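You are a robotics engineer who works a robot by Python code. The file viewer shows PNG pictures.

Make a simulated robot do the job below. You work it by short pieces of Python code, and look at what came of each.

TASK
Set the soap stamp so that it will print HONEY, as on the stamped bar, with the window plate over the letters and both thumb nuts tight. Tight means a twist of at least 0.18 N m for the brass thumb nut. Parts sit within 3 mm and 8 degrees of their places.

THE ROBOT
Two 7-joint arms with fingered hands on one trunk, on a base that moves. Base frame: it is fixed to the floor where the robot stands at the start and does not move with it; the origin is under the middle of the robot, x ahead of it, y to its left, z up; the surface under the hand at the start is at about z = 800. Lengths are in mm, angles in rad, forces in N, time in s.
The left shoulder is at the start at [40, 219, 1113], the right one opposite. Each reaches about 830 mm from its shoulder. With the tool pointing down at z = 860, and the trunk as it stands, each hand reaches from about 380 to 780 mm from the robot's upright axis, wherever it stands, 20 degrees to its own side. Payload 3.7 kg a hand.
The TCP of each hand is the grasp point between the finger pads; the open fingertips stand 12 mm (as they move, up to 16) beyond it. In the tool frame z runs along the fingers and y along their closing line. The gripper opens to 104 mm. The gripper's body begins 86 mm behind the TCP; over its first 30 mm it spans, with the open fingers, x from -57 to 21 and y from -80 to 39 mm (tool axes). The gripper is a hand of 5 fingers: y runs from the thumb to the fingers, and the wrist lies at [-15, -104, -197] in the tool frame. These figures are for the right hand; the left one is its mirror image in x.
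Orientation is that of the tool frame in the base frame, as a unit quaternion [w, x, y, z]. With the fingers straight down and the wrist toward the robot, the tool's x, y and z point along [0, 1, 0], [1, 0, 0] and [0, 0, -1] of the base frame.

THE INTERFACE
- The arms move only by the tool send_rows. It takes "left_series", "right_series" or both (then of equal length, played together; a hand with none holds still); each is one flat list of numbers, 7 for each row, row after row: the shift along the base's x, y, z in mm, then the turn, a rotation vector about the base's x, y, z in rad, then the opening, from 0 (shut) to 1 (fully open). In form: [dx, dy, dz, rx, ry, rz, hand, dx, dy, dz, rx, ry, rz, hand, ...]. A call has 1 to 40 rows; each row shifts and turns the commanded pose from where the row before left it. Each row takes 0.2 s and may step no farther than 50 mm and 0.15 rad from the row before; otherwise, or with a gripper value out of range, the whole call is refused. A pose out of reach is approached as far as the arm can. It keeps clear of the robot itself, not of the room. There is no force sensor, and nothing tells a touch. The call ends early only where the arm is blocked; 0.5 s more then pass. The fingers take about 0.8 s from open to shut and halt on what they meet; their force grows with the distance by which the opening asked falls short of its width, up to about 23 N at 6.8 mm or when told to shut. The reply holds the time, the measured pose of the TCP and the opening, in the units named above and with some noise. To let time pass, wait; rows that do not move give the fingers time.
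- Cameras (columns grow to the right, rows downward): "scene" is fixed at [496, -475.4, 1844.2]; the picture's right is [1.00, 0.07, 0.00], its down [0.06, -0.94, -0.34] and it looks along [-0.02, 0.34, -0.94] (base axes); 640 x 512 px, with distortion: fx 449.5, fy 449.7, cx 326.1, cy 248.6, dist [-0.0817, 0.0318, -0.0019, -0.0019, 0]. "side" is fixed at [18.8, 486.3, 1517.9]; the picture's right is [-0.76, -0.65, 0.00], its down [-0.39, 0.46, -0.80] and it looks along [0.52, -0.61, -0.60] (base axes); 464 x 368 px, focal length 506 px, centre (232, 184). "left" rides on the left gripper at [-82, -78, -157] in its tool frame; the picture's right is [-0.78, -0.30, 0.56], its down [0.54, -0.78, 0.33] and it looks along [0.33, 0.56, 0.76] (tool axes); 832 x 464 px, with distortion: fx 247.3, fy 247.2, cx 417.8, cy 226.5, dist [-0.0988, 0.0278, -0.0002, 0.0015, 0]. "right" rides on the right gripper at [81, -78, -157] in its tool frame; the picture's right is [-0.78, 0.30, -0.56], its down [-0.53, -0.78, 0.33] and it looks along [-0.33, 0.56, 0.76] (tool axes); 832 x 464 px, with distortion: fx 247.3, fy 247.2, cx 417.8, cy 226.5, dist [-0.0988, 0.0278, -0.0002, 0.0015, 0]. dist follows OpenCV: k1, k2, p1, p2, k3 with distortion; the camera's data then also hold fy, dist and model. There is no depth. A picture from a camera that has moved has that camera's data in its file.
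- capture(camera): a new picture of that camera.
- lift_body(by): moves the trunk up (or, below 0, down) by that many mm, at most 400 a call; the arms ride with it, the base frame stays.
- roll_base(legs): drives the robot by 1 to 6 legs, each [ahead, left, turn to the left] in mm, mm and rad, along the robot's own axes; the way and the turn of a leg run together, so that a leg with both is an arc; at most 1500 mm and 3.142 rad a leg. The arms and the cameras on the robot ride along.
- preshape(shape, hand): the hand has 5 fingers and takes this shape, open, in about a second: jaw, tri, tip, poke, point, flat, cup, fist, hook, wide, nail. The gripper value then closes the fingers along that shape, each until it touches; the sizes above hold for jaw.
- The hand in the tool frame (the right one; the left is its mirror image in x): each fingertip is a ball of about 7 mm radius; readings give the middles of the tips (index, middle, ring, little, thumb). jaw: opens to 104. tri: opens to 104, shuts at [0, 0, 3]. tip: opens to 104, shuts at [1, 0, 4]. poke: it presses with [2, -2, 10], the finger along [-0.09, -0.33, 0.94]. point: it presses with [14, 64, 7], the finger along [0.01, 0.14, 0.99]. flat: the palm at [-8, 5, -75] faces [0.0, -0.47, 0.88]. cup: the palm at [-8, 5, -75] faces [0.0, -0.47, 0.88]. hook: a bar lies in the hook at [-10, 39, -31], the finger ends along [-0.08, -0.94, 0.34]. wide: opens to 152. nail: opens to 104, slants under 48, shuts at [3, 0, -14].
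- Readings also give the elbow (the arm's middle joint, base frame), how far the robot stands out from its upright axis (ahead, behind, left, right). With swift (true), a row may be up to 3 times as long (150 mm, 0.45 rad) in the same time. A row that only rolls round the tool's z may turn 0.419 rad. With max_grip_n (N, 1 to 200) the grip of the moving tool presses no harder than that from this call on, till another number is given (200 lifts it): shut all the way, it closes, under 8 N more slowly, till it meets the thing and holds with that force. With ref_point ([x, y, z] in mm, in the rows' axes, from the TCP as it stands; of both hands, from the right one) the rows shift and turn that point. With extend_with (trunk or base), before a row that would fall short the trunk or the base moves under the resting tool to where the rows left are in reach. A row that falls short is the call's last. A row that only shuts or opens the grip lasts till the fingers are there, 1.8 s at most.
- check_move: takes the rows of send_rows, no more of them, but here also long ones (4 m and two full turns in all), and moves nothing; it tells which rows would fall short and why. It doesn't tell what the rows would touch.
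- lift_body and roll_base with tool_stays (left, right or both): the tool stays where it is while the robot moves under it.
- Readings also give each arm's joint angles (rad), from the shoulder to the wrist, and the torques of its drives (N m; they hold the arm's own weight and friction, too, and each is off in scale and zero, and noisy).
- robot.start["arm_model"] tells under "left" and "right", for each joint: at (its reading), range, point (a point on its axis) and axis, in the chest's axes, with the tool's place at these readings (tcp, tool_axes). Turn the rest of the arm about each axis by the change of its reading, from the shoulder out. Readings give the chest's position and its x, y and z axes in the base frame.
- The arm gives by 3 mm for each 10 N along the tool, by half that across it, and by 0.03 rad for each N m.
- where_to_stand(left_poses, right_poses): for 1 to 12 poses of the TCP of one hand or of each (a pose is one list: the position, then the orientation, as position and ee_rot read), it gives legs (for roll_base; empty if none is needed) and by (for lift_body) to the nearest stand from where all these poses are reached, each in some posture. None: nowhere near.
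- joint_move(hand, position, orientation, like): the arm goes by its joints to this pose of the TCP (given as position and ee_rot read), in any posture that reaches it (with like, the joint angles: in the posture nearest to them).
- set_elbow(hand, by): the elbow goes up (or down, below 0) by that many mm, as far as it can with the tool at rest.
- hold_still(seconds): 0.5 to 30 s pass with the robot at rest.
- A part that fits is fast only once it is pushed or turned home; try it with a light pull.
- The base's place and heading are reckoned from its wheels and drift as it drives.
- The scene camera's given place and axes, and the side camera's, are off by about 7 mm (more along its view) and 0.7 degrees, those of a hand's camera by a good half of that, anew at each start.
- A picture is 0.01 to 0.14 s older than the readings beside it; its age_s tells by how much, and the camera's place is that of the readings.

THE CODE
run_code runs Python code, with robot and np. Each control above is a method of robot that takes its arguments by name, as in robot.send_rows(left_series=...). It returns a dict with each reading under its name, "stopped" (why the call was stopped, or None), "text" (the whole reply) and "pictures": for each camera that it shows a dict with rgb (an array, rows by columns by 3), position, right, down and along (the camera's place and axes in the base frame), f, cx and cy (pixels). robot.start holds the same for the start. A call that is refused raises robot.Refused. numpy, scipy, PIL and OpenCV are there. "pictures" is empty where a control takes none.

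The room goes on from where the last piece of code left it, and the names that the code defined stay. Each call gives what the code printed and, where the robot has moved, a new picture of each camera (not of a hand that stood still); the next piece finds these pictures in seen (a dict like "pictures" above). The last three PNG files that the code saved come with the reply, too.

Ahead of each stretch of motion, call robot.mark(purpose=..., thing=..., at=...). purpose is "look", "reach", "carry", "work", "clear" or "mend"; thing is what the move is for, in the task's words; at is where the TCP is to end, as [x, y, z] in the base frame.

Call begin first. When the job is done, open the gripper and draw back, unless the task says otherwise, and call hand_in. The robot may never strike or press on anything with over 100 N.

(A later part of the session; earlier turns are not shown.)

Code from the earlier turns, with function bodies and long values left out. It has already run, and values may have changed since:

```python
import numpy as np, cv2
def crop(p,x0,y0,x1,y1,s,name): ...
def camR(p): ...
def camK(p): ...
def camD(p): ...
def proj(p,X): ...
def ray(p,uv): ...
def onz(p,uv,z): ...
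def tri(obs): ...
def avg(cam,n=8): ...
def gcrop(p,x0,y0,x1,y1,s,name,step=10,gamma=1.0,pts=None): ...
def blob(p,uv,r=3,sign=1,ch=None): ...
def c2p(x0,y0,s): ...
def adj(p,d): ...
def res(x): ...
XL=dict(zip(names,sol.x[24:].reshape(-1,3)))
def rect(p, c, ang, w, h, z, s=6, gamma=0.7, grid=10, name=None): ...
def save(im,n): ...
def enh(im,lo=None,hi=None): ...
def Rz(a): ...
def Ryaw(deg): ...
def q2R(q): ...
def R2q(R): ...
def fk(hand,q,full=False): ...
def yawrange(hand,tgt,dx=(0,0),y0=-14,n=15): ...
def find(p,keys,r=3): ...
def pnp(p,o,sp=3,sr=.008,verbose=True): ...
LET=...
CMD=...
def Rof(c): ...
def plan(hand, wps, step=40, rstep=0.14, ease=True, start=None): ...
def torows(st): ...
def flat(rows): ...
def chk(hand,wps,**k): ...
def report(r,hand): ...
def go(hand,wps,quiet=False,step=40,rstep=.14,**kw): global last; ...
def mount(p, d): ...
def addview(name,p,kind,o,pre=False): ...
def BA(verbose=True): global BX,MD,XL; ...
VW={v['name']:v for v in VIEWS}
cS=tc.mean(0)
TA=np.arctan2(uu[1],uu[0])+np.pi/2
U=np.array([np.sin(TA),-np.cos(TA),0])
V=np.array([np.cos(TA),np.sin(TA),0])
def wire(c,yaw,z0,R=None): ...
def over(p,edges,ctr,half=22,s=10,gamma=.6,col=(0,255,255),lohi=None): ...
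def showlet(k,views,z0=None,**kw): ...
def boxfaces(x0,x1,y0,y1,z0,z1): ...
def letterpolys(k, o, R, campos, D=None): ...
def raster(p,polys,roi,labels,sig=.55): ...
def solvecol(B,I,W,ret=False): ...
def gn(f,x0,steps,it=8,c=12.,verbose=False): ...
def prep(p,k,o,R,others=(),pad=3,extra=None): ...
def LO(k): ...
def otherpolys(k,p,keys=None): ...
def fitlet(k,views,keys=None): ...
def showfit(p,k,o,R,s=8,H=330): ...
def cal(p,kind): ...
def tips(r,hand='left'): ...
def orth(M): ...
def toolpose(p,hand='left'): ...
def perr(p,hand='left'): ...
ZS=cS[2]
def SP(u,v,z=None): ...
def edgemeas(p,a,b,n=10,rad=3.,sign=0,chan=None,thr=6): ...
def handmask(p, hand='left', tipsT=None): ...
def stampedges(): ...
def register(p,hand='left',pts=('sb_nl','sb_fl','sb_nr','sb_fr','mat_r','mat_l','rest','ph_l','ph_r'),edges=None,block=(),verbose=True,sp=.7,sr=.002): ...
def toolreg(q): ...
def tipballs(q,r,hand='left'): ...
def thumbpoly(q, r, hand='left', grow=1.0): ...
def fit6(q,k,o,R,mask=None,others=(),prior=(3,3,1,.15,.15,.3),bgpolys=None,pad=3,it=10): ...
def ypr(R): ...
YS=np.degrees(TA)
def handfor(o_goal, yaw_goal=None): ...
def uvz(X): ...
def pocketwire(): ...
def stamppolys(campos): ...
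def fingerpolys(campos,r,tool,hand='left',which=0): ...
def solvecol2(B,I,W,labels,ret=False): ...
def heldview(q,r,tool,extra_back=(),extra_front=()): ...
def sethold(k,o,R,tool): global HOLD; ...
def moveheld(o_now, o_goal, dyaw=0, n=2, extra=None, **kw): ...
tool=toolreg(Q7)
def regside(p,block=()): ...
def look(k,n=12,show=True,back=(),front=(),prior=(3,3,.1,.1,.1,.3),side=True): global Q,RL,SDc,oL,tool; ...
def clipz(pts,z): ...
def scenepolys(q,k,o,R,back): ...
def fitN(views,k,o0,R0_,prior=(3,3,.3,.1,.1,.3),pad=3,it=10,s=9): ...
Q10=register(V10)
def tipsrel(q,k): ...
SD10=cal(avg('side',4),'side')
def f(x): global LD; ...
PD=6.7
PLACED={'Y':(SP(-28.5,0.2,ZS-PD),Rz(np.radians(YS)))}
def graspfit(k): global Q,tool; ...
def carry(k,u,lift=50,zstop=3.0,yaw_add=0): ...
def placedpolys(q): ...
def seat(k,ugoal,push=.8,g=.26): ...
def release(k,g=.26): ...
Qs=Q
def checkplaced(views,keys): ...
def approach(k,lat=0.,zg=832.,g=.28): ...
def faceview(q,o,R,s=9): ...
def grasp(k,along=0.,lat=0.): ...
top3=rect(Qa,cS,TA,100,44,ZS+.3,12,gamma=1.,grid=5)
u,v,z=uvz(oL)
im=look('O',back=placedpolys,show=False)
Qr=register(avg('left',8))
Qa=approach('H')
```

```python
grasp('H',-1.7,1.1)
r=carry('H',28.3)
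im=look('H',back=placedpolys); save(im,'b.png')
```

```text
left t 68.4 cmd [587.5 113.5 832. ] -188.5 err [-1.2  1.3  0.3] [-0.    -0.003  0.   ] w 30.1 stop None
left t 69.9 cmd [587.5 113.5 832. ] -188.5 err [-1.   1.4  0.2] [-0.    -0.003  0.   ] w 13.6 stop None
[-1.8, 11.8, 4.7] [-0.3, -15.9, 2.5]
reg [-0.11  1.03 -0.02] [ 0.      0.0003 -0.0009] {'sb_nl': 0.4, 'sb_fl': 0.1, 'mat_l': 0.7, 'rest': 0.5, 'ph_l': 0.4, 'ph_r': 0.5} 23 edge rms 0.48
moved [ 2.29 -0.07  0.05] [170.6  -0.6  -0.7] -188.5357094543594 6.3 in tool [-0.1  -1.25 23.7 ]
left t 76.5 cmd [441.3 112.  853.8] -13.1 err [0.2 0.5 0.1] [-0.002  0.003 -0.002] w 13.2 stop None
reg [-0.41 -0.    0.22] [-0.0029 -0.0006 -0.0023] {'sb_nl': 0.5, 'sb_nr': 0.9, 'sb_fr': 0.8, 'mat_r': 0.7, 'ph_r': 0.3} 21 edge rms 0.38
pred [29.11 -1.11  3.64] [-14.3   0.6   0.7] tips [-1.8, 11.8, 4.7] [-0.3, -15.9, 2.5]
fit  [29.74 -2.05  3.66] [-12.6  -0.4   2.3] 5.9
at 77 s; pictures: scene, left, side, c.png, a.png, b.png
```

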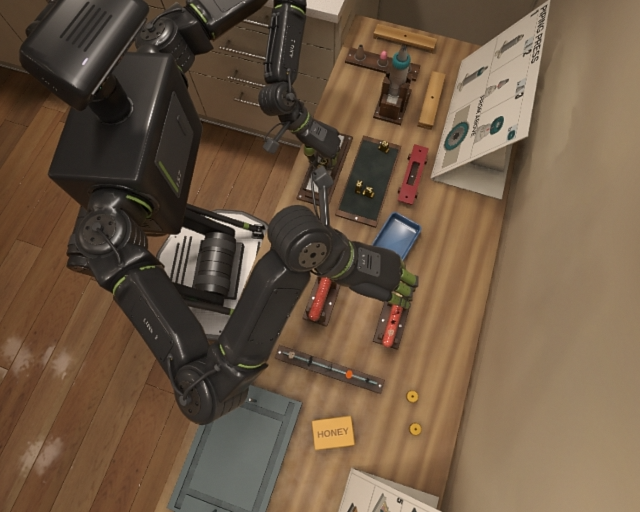

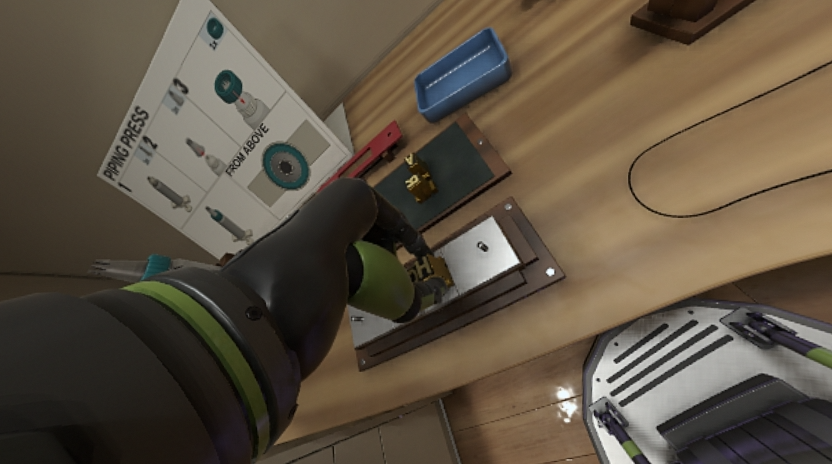

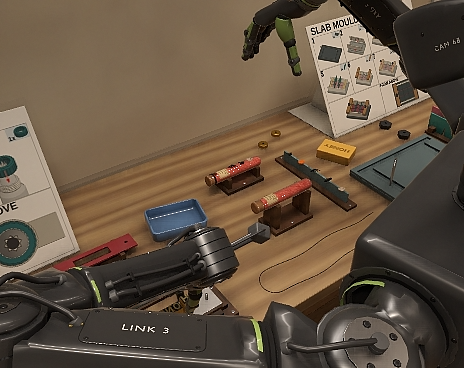

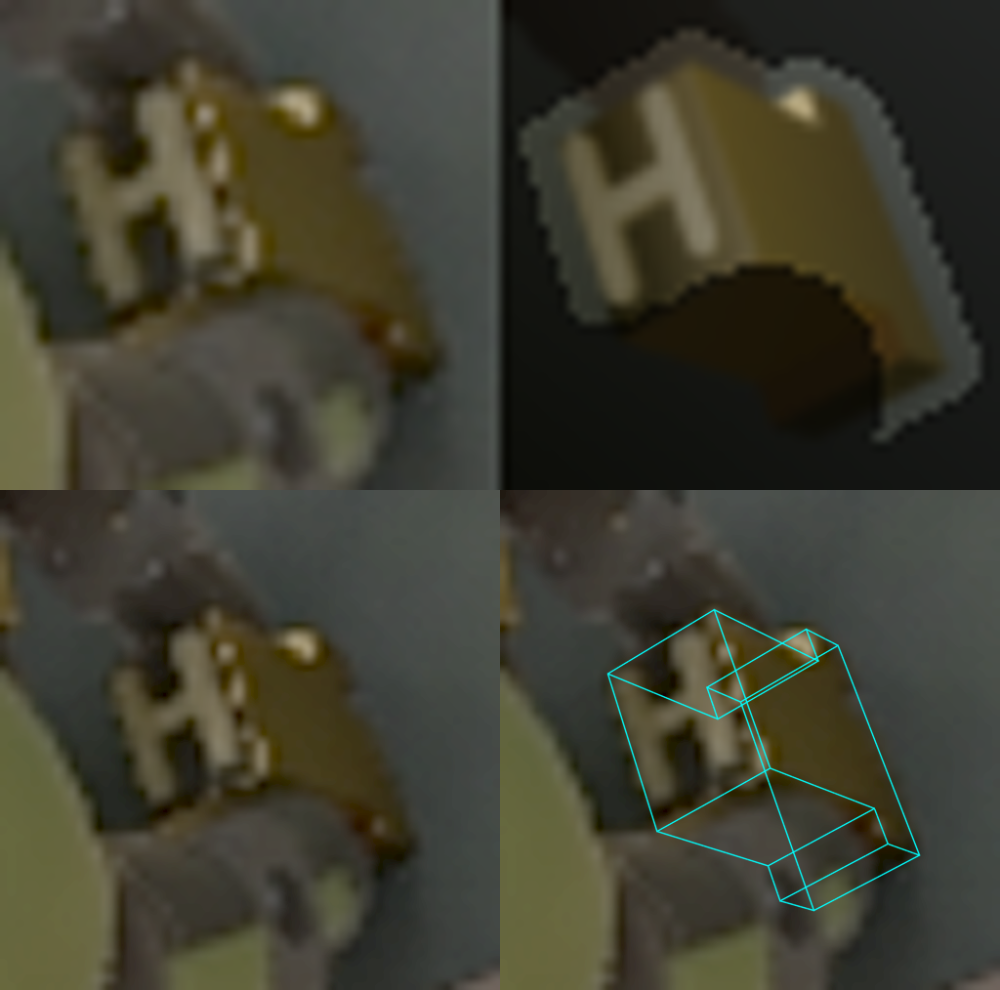

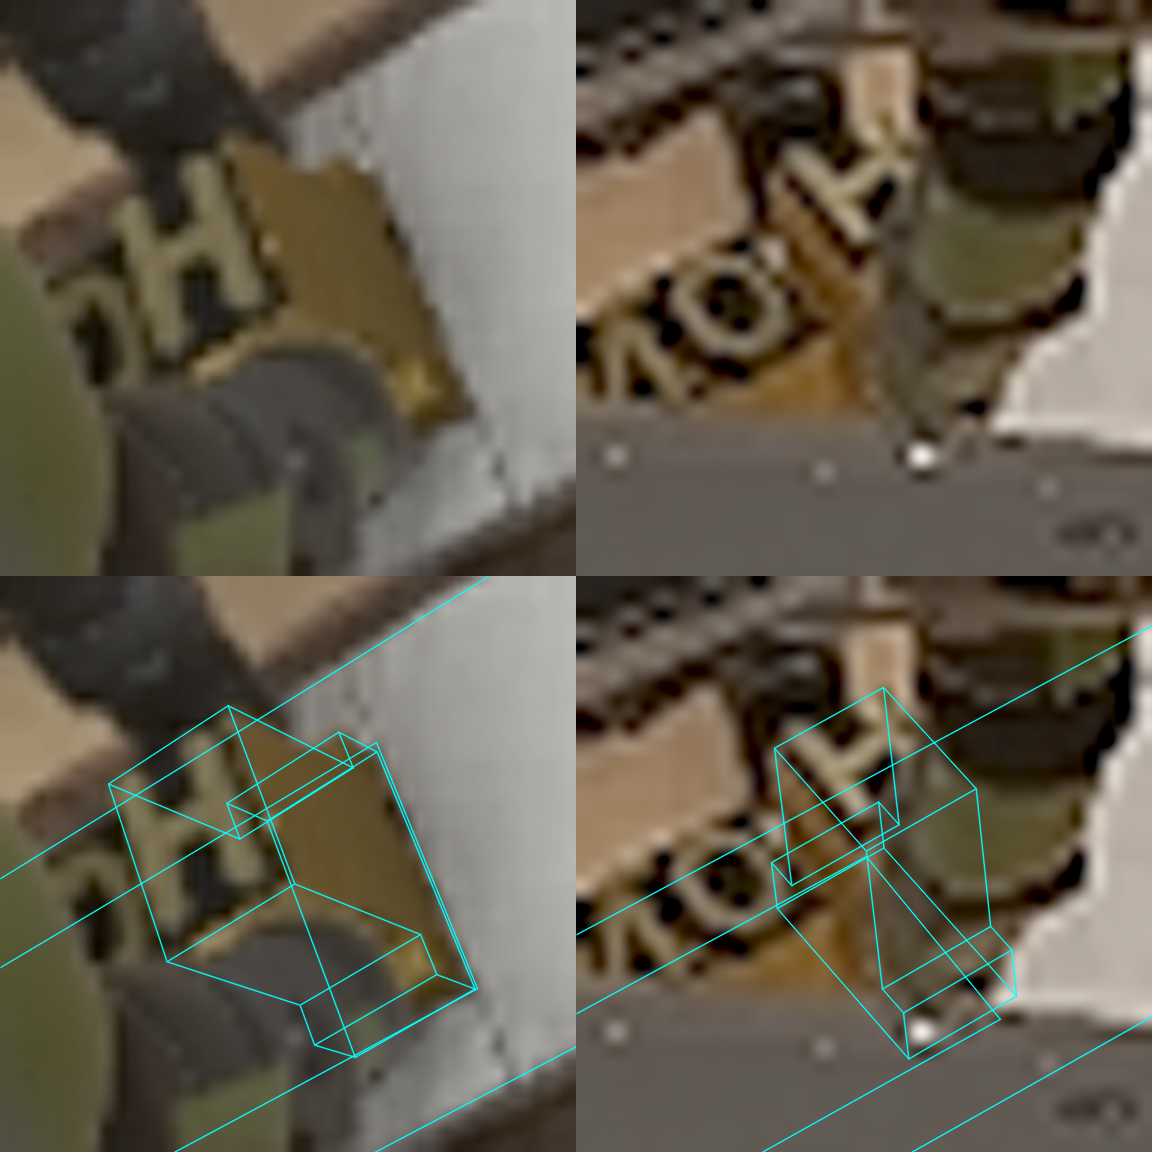

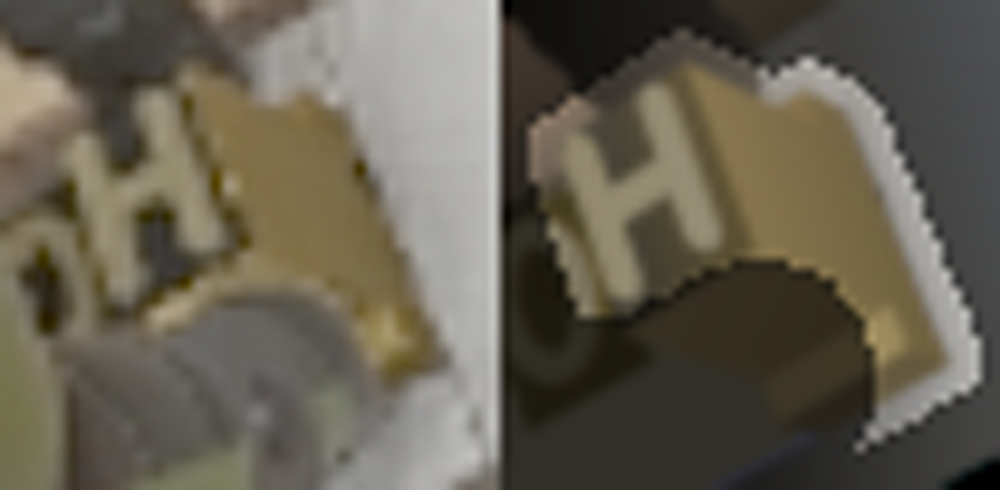

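```python
sethold('H',oL,RL,tool)
r=moveheld(SP(29.45,-1.65,ZS+3.65),SP(27.0,.1,ZS+1.5),dyaw=0,n=2)
im=look('H',n=16,back=placedpolys); save(im,'b.png')
```

```text
left t 77.3 cmd [443.6 113.9 851.7] -13.1 err [ 0.4 -0.9  0.2] [-0.004  0.005 -0.002] w 13.2 stop None
reg [ 0.15 -0.6  -0.13] [-0.0015  0.0001 -0.0004] {'sb_nl': 0.7, 'sb_nr': 0.8, 'sb_fr': 0.6, 'mat_r': 0.3, 'ph_r': 0.3} 19 edge rms 0.36
pred [27.33 -0.43  0.76] [-12.6  -0.5   2.3] tips [-1.8, 11.8, 4.7] [-0.3, -15.9, 2.5]
fit  [26.87 -0.24  0.76] [-12.8   0.5   2.1] 6.6
at 77 s; pictures: scene, side, a.png, b.png
```

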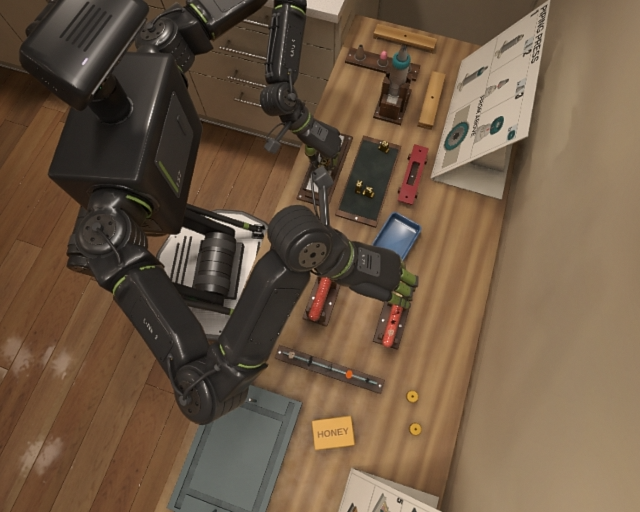

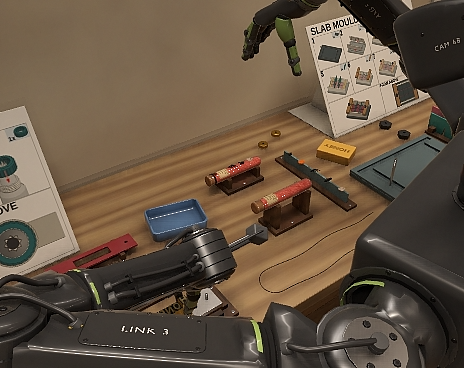

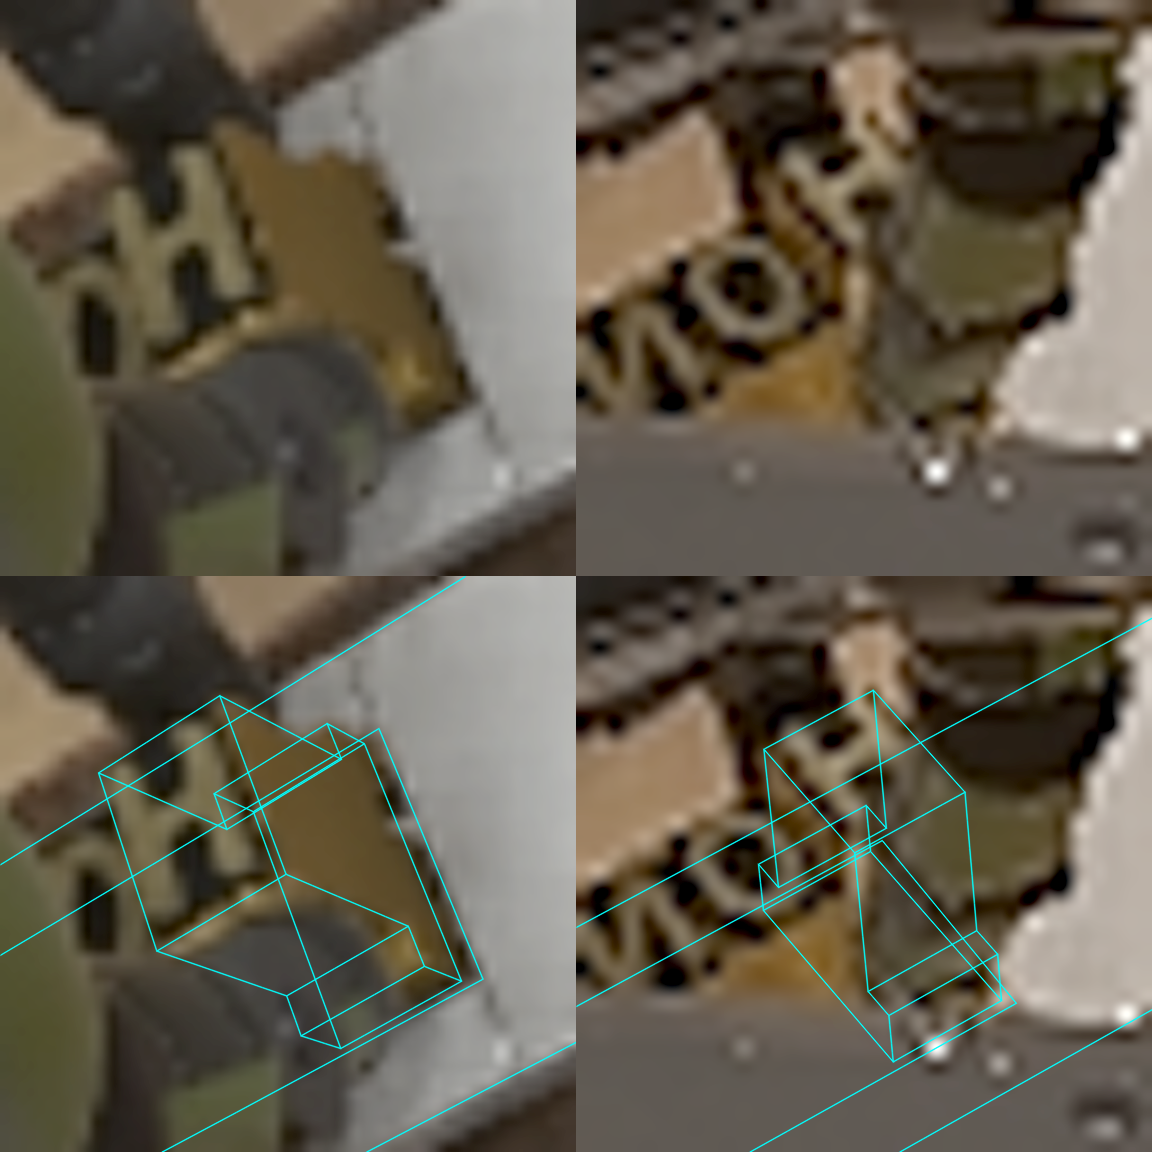

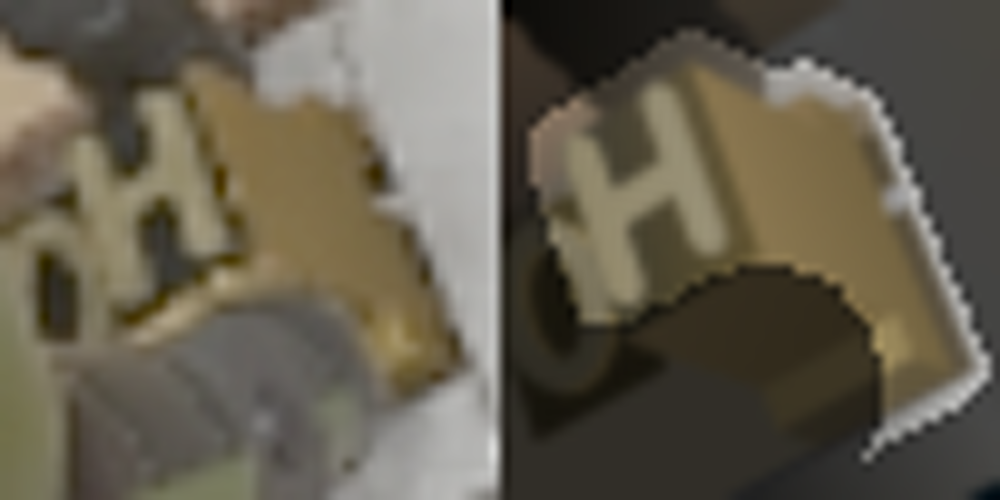

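```python
sethold('H',oL,RL,tool)
r=go('left',[dict(d=.3*V+[0,0,-1.2],n=1),dict(d=[0,0,-3],n=2),dict(d=[0,0,-3.5],n=2)])
im=look('H',n=12,back=placedpolys); save(im,'b.png')
```

```text
left t 78.6 cmd [443.9 113.9 844. ] -13.1 err [-1.7 -0.8  1.1] [-0.001  0.002 -0.002] w 13.8 stop None
reg [ 0.17 -0.97 -0.17] [-0.0005  0.0004  0.0004] {'sb_nl': 0.4, 'sb_nr': 0.8, 'sb_fr': 0.9, 'mat_r': 0.5, 'ph_r': 0.1} 21 edge rms 0.35
pred [27.45 -0.36 -5.5 ] [-12.8   0.5   2.1] tips [-1.8, 11.8, 4.7] [-0.5, -14.3, 2.1]
fit  [28.23 -0.46 -5.46] [-13.3  -0.5   4.1] 6.2
at 79 s; pictures: scene, left, side, a.png, b.png
```

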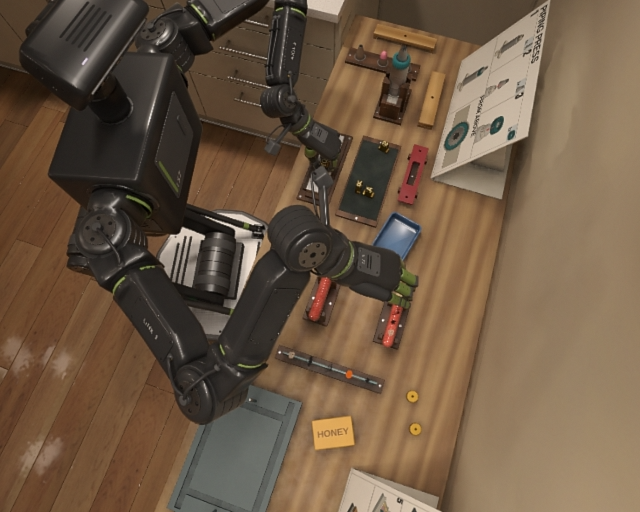

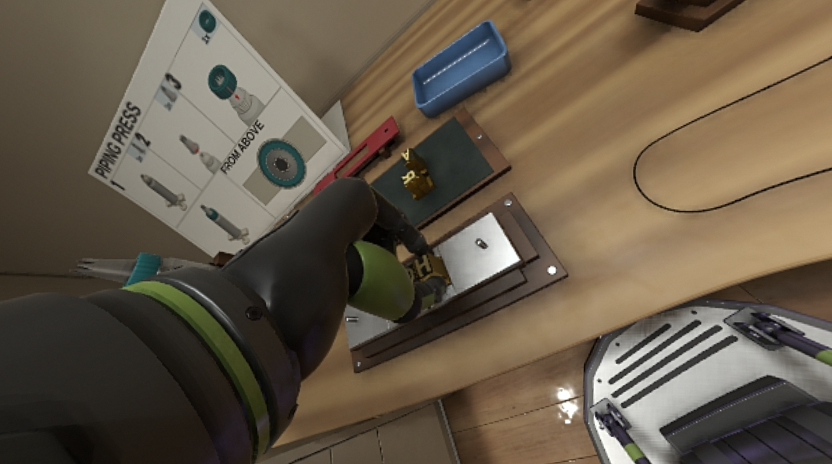

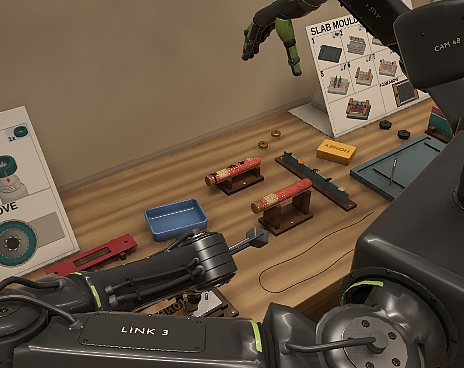

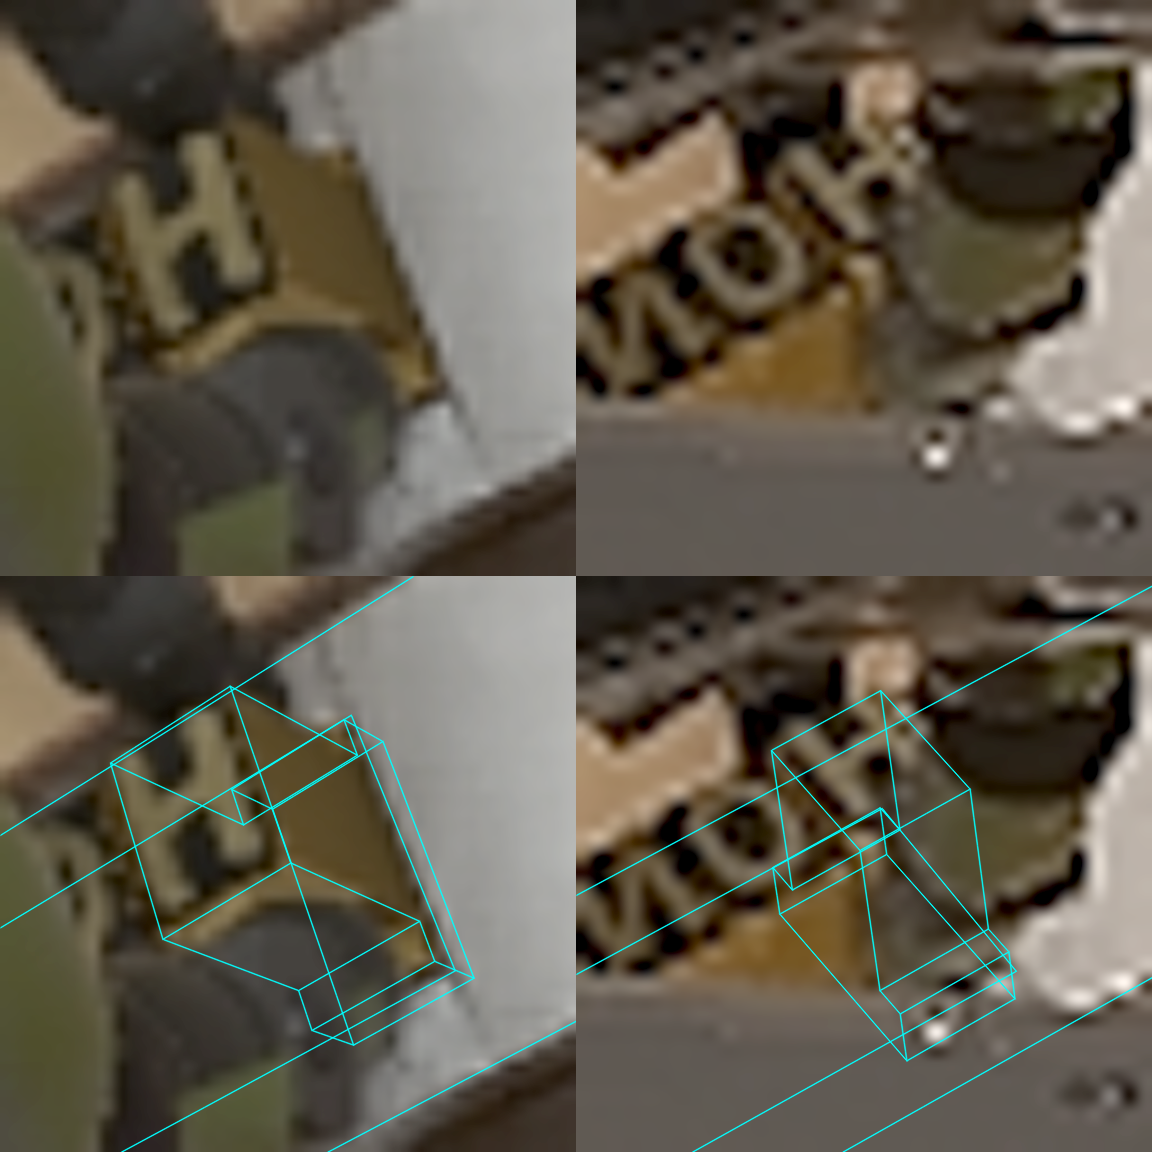

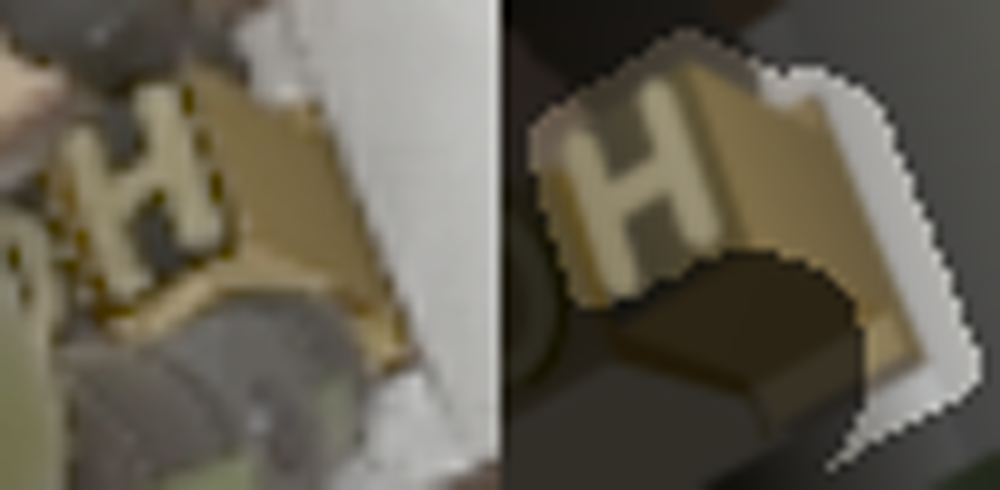

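```python
r=go('left',[dict(d=-1.2*V-.6*U+[0,0,-1.4],n=2)])
im=look('H',n=8,back=placedpolys,show=False)
release('H'); PLACED['H']=(SP(27.3,0.1,ZS-PD),Rz(np.radians(YS))); LET.pop('H')
Qr=register(avg('left',10))
save(checkplaced([Qr],'H'),'b.png')
save(over(Qr,[],SP(5,0,840),half=(55,45),s=9,gamma=.7),'a.png')
```

```text
left t 79.2 cmd [442.9 114.7 842.6] -13.1 err [-0.3 -0.5  1.2] [-0.004  0.002 -0.005] w 13.6 stop None
reg [-0.88 -0.06  0.48] [-0.0033 -0.0003 -0.0004] {'sb_nl': 0.5, 'sb_nr': 0.8, 'sb_fr': 0.4, 'mat_r': 0.5, 'ph_r': 0.1} 21 edge rms 0.32
pred [27.14 -0.68 -6.31] [-12.8   0.6   2. ] tips [-1.8, 11.8, 4.7] [-0.5, -14.3, 2.1]
fit  [27.94 -0.56 -6.32] [-12.6  -0.6   3.4] 6.6
left t 81.5 cmd [446.9 114.7 878.6] -13.1 err [-2.6 -0.5 -0.7] [-0.004  0.005 -0.002] w 23.9 stop None
reg [ 0.05 -0.21  0.02] [-0.0006  0.0008 -0.0009] {'sb_nl': 0.8, 'sb_nr': 0.8, 'sb_fr': 0.6, 'mat_r': 0.4, 'ph_r': 0.8} 28 edge rms 0.26
H [27.73 -0.48 -6.68] [-13.5  -0.6   1.9] 7.9
at 81 s; pictures: scene, left, side, b.png, a.png
```

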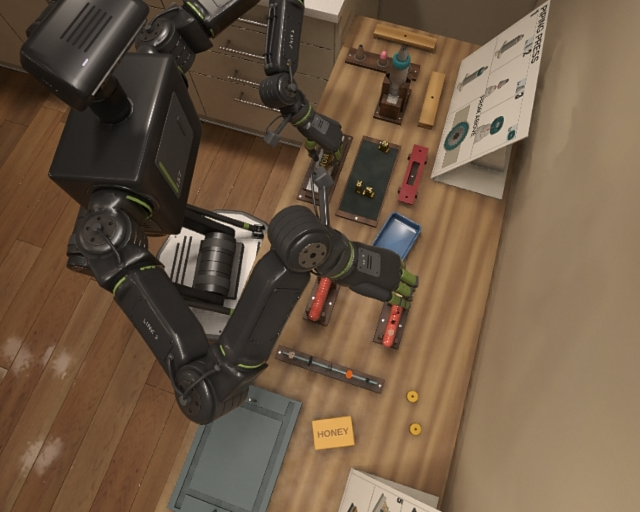

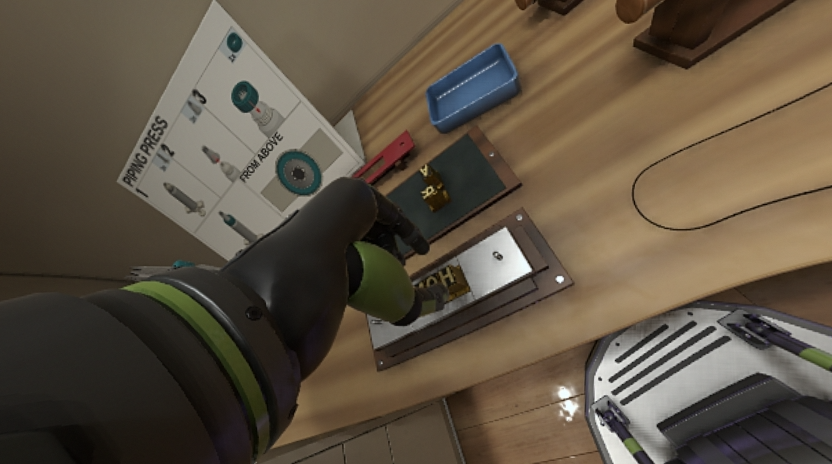

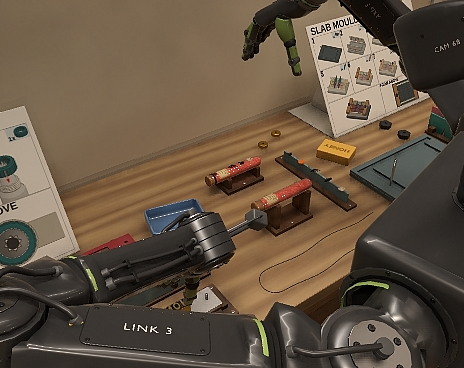

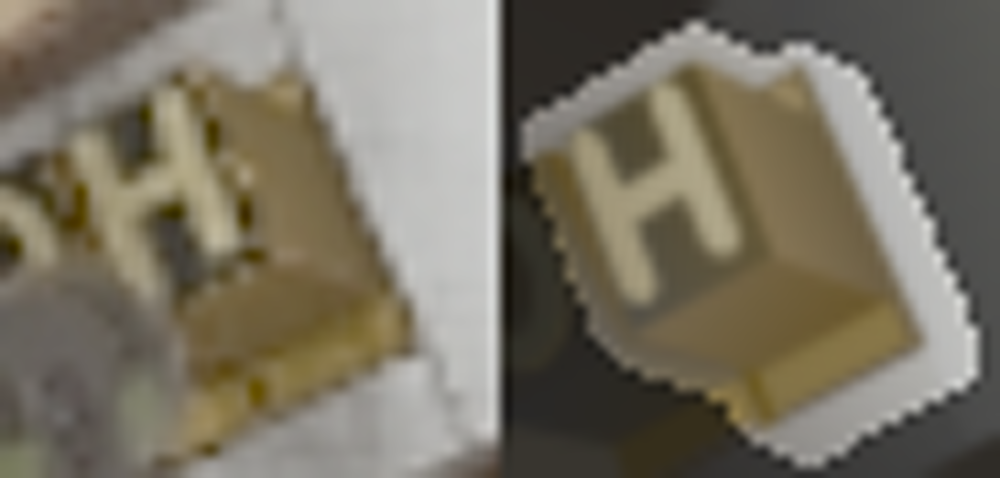

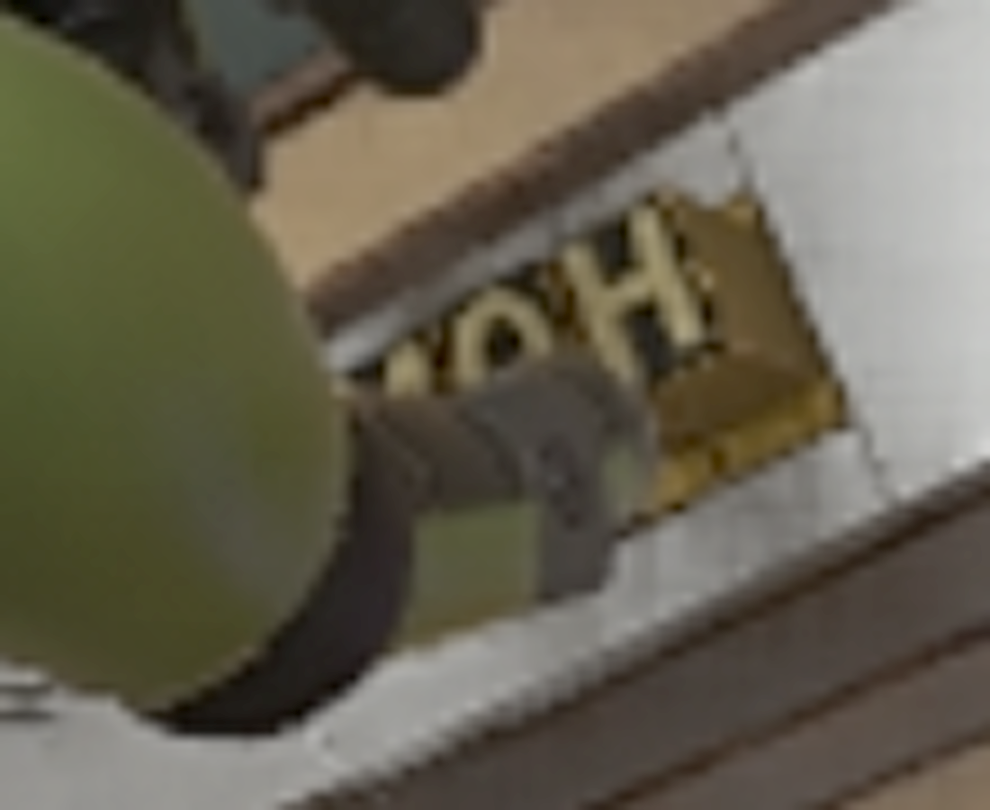

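```python
cP=(XL['ph_l']+XL['ph_r'])/2; dP=XL['ph_r']-XL['ph_l']; PA=np.arctan2(dP[1],dP[0])+np.pi/2; print(cP,np.linalg.norm(dP),np.degrees(PA))
save(np.vstack([rect(q,cP,PA,200,64,cP[2],6,gamma=.8) for q in (Qa,Q10,VW['V2']['c'])]),'a.png')
save(np.vstack([rect(q,cP,PA,200,64,cP[2],6,gamma=.8) for q in (Qs,VW['A2']['c'],SD10)]),'b.png')
```

```text
[676.86099711 130.79422973 818.09097141] 144.43655078179782 -13.623009687685597
at 81 s; pictures: a.png, b.png
```

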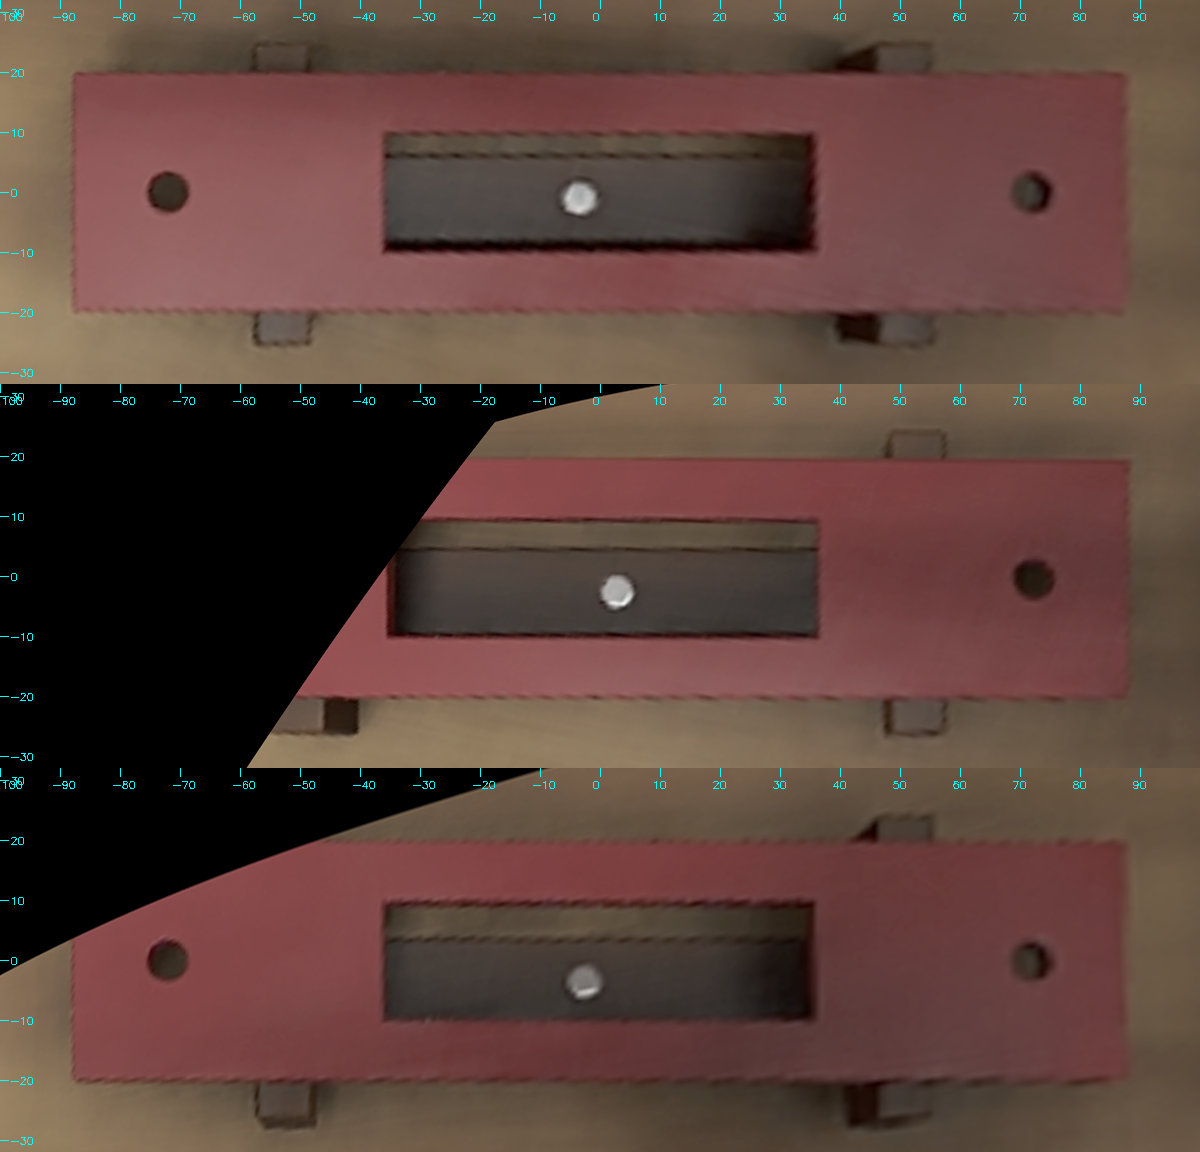

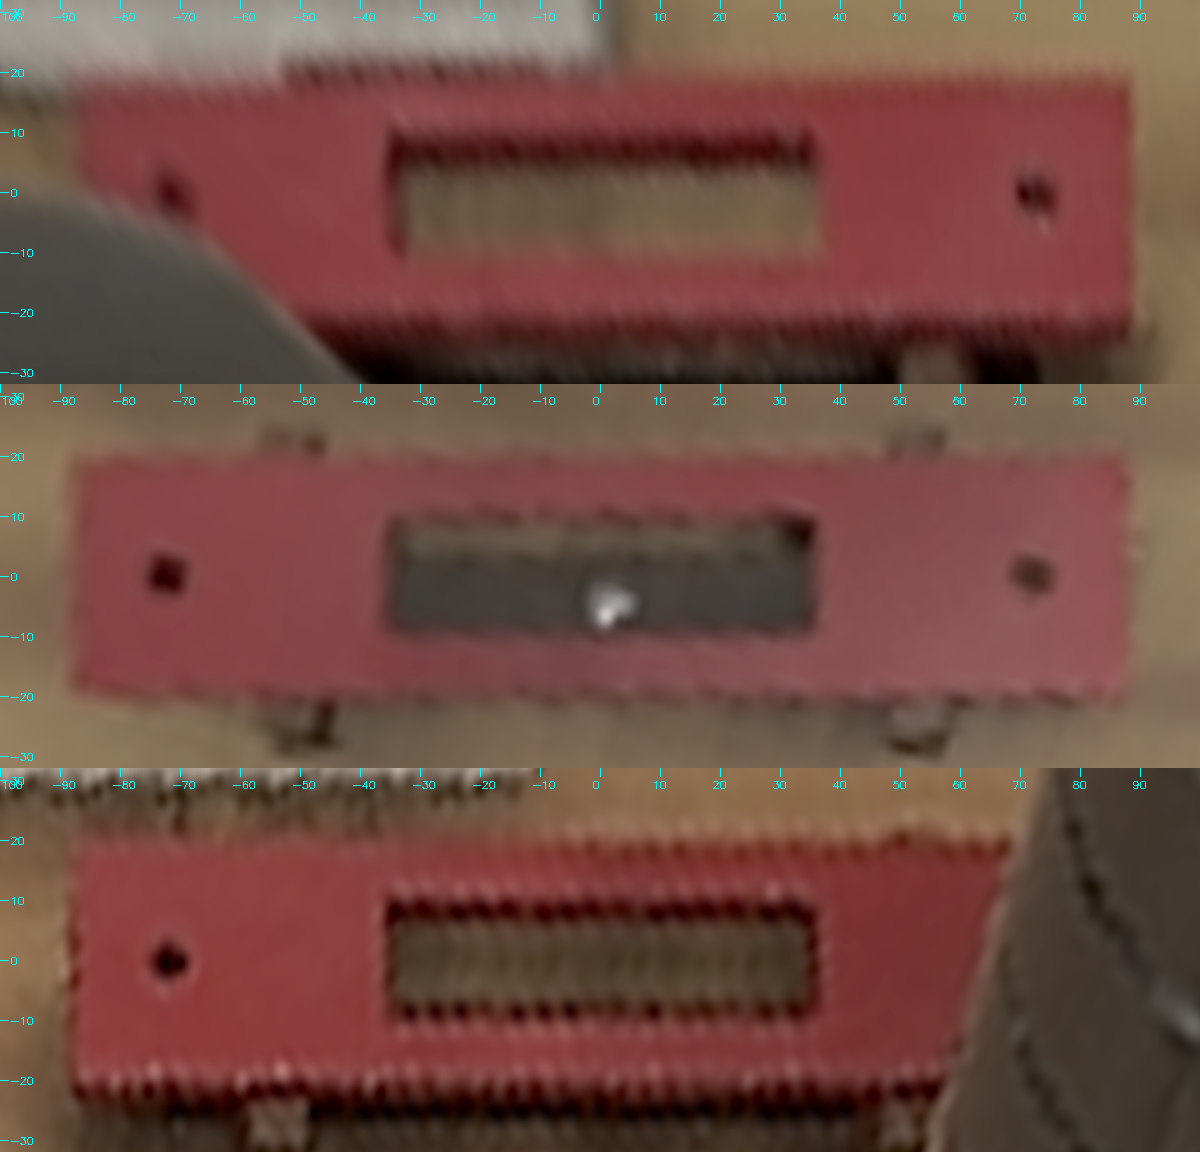

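```python
for uv in ((575,441),(700,432),(825,433)):
    X=onz(Qa,uv,801); print(((X-cP)@U).round(1),((X-cP)@V).round(1))
robot.mark(purpose='reach',thing='window plate',at=[677,131,820])
last=robot.preshape(shape='tri',hand='left'); CMD['left']['g']=1.; print(last['left_fingertips'],last['left_position'])
tP=np.r_[cP[:2],820.]
wps=[dict(p=tP+[-12,-1,52],yaw=YS,g=.54),dict(p=tP+[0,0,20],n=2)]
chk('left',wps+[dict(p=tP)])
```

```text
-8.8 47.1
-69.7 47.5
-106.1 45.9
[[-7.7, 59.1, 3.3], [9.2, 54.8, 3.4], [25.4, -7.2, -55.3], [35.5, -7.9, -62.2], [0.1, -58.8, 2.4]] [444.3, 114.1, 877.7]
9 every row is in reach
at 83 s; pictures: scene, left, side
```

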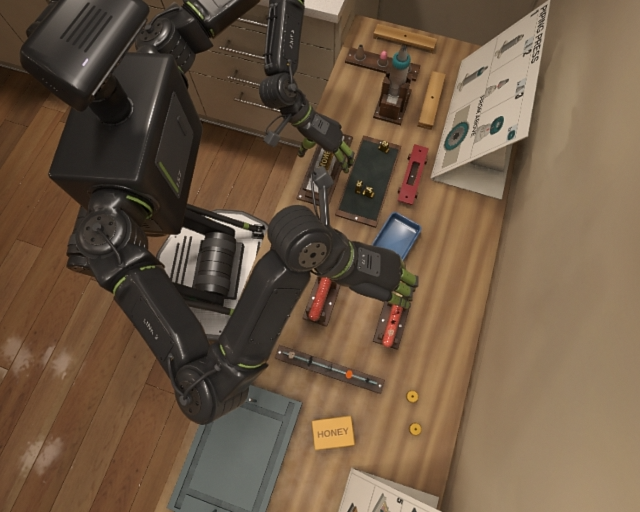

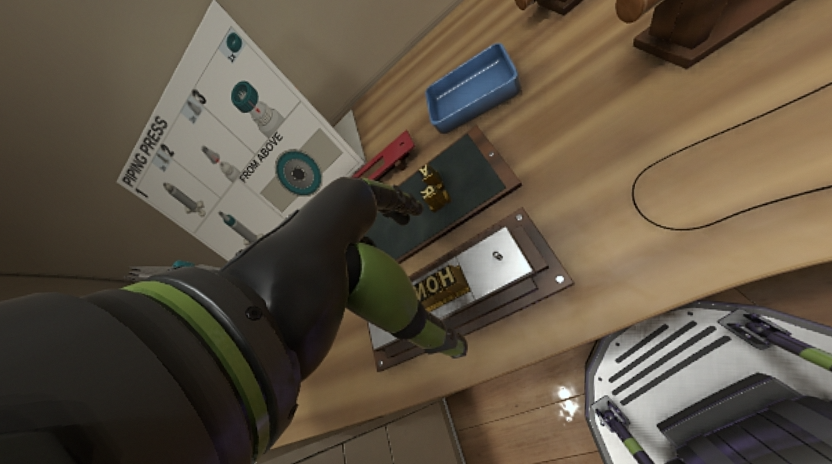

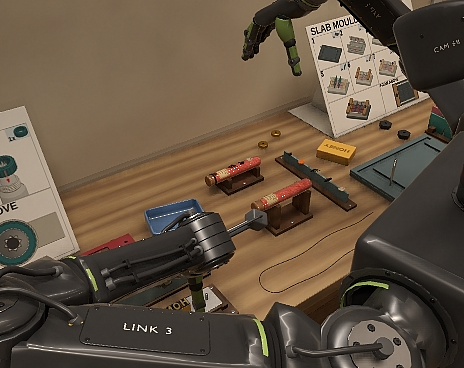

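```python
X,e=tri([(VW['A0left']['c'],(433,74)),(Qr,(215,1))]); print((X-cP)@U,(X-cP)@V,X[2],e)
lean=((X-cP)@V-47)/(X[2]-800); print('card v at z=860:',47+60*lean)
assert 47+60*lean>68
r=go('left',wps); print(r['left_fingertips'])
Qp=register(avg('left',10),pts=('sb_nl','sb_fl','sb_nr','sb_fr','mat_r','mat_l'))
t,Rt=toolreg(Qp); T=np.array(r['left_fingertips'])@Rt.T+t
print([[round((x-cP)@U,1),round((x-cP)@V,1),round(x[2],1)] for x in T])
save(rect(Qp,cP,PA,200,64,cP[2],6,gamma=.8),'a.png')
```

```text
-9.386837350087452 196.77600829969035 1061.9852654455456 [array([-0.2,  0.2]), array([ 0.1, -0.4])]
card v at z=860: 81.30177831832799
left t 86.7 cmd [676.9 130.8 840. ] -13.6 err [-1.1  1.1  0. ] [-0.001  0.004  0.002] w 52.2 stop None
[[-8.4, 32.8, 4.2], [8.8, 34.0, 3.4], [25.4, -7.2, -55.3], [35.5, -7.9, -62.2], [-0.1, -33.3, 3.4]]
numpy/_core/fromnumeric.py:3860: RuntimeWarning: Mean of empty slice.
  return _methods._mean(a, axis=axis, dtype=dtype,
numpy/_core/_methods.py:144: RuntimeWarning: invalid value encountered in scalar divide
  ret = ret.dtype.type(ret / rcount)
reg [0. 0. 0.] [0. 0. 0.] {} 0 edge rms nan
[[np.float64(9.3), np.float64(31.3), np.float64(835.0)], [np.float64(-7.9), np.float64(32.5), np.float64(835.8)], [np.float64(-24.4), np.float64(-8.4), np.float64(894.7)], [np.float64(-34.5), np.float64(-9.1), np.float64(901.6)], [np.float64(1.2), np.float64(-34.8), np.float64(836.2)]]
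at 87 s; pictures: scene, left, side, a.png
```

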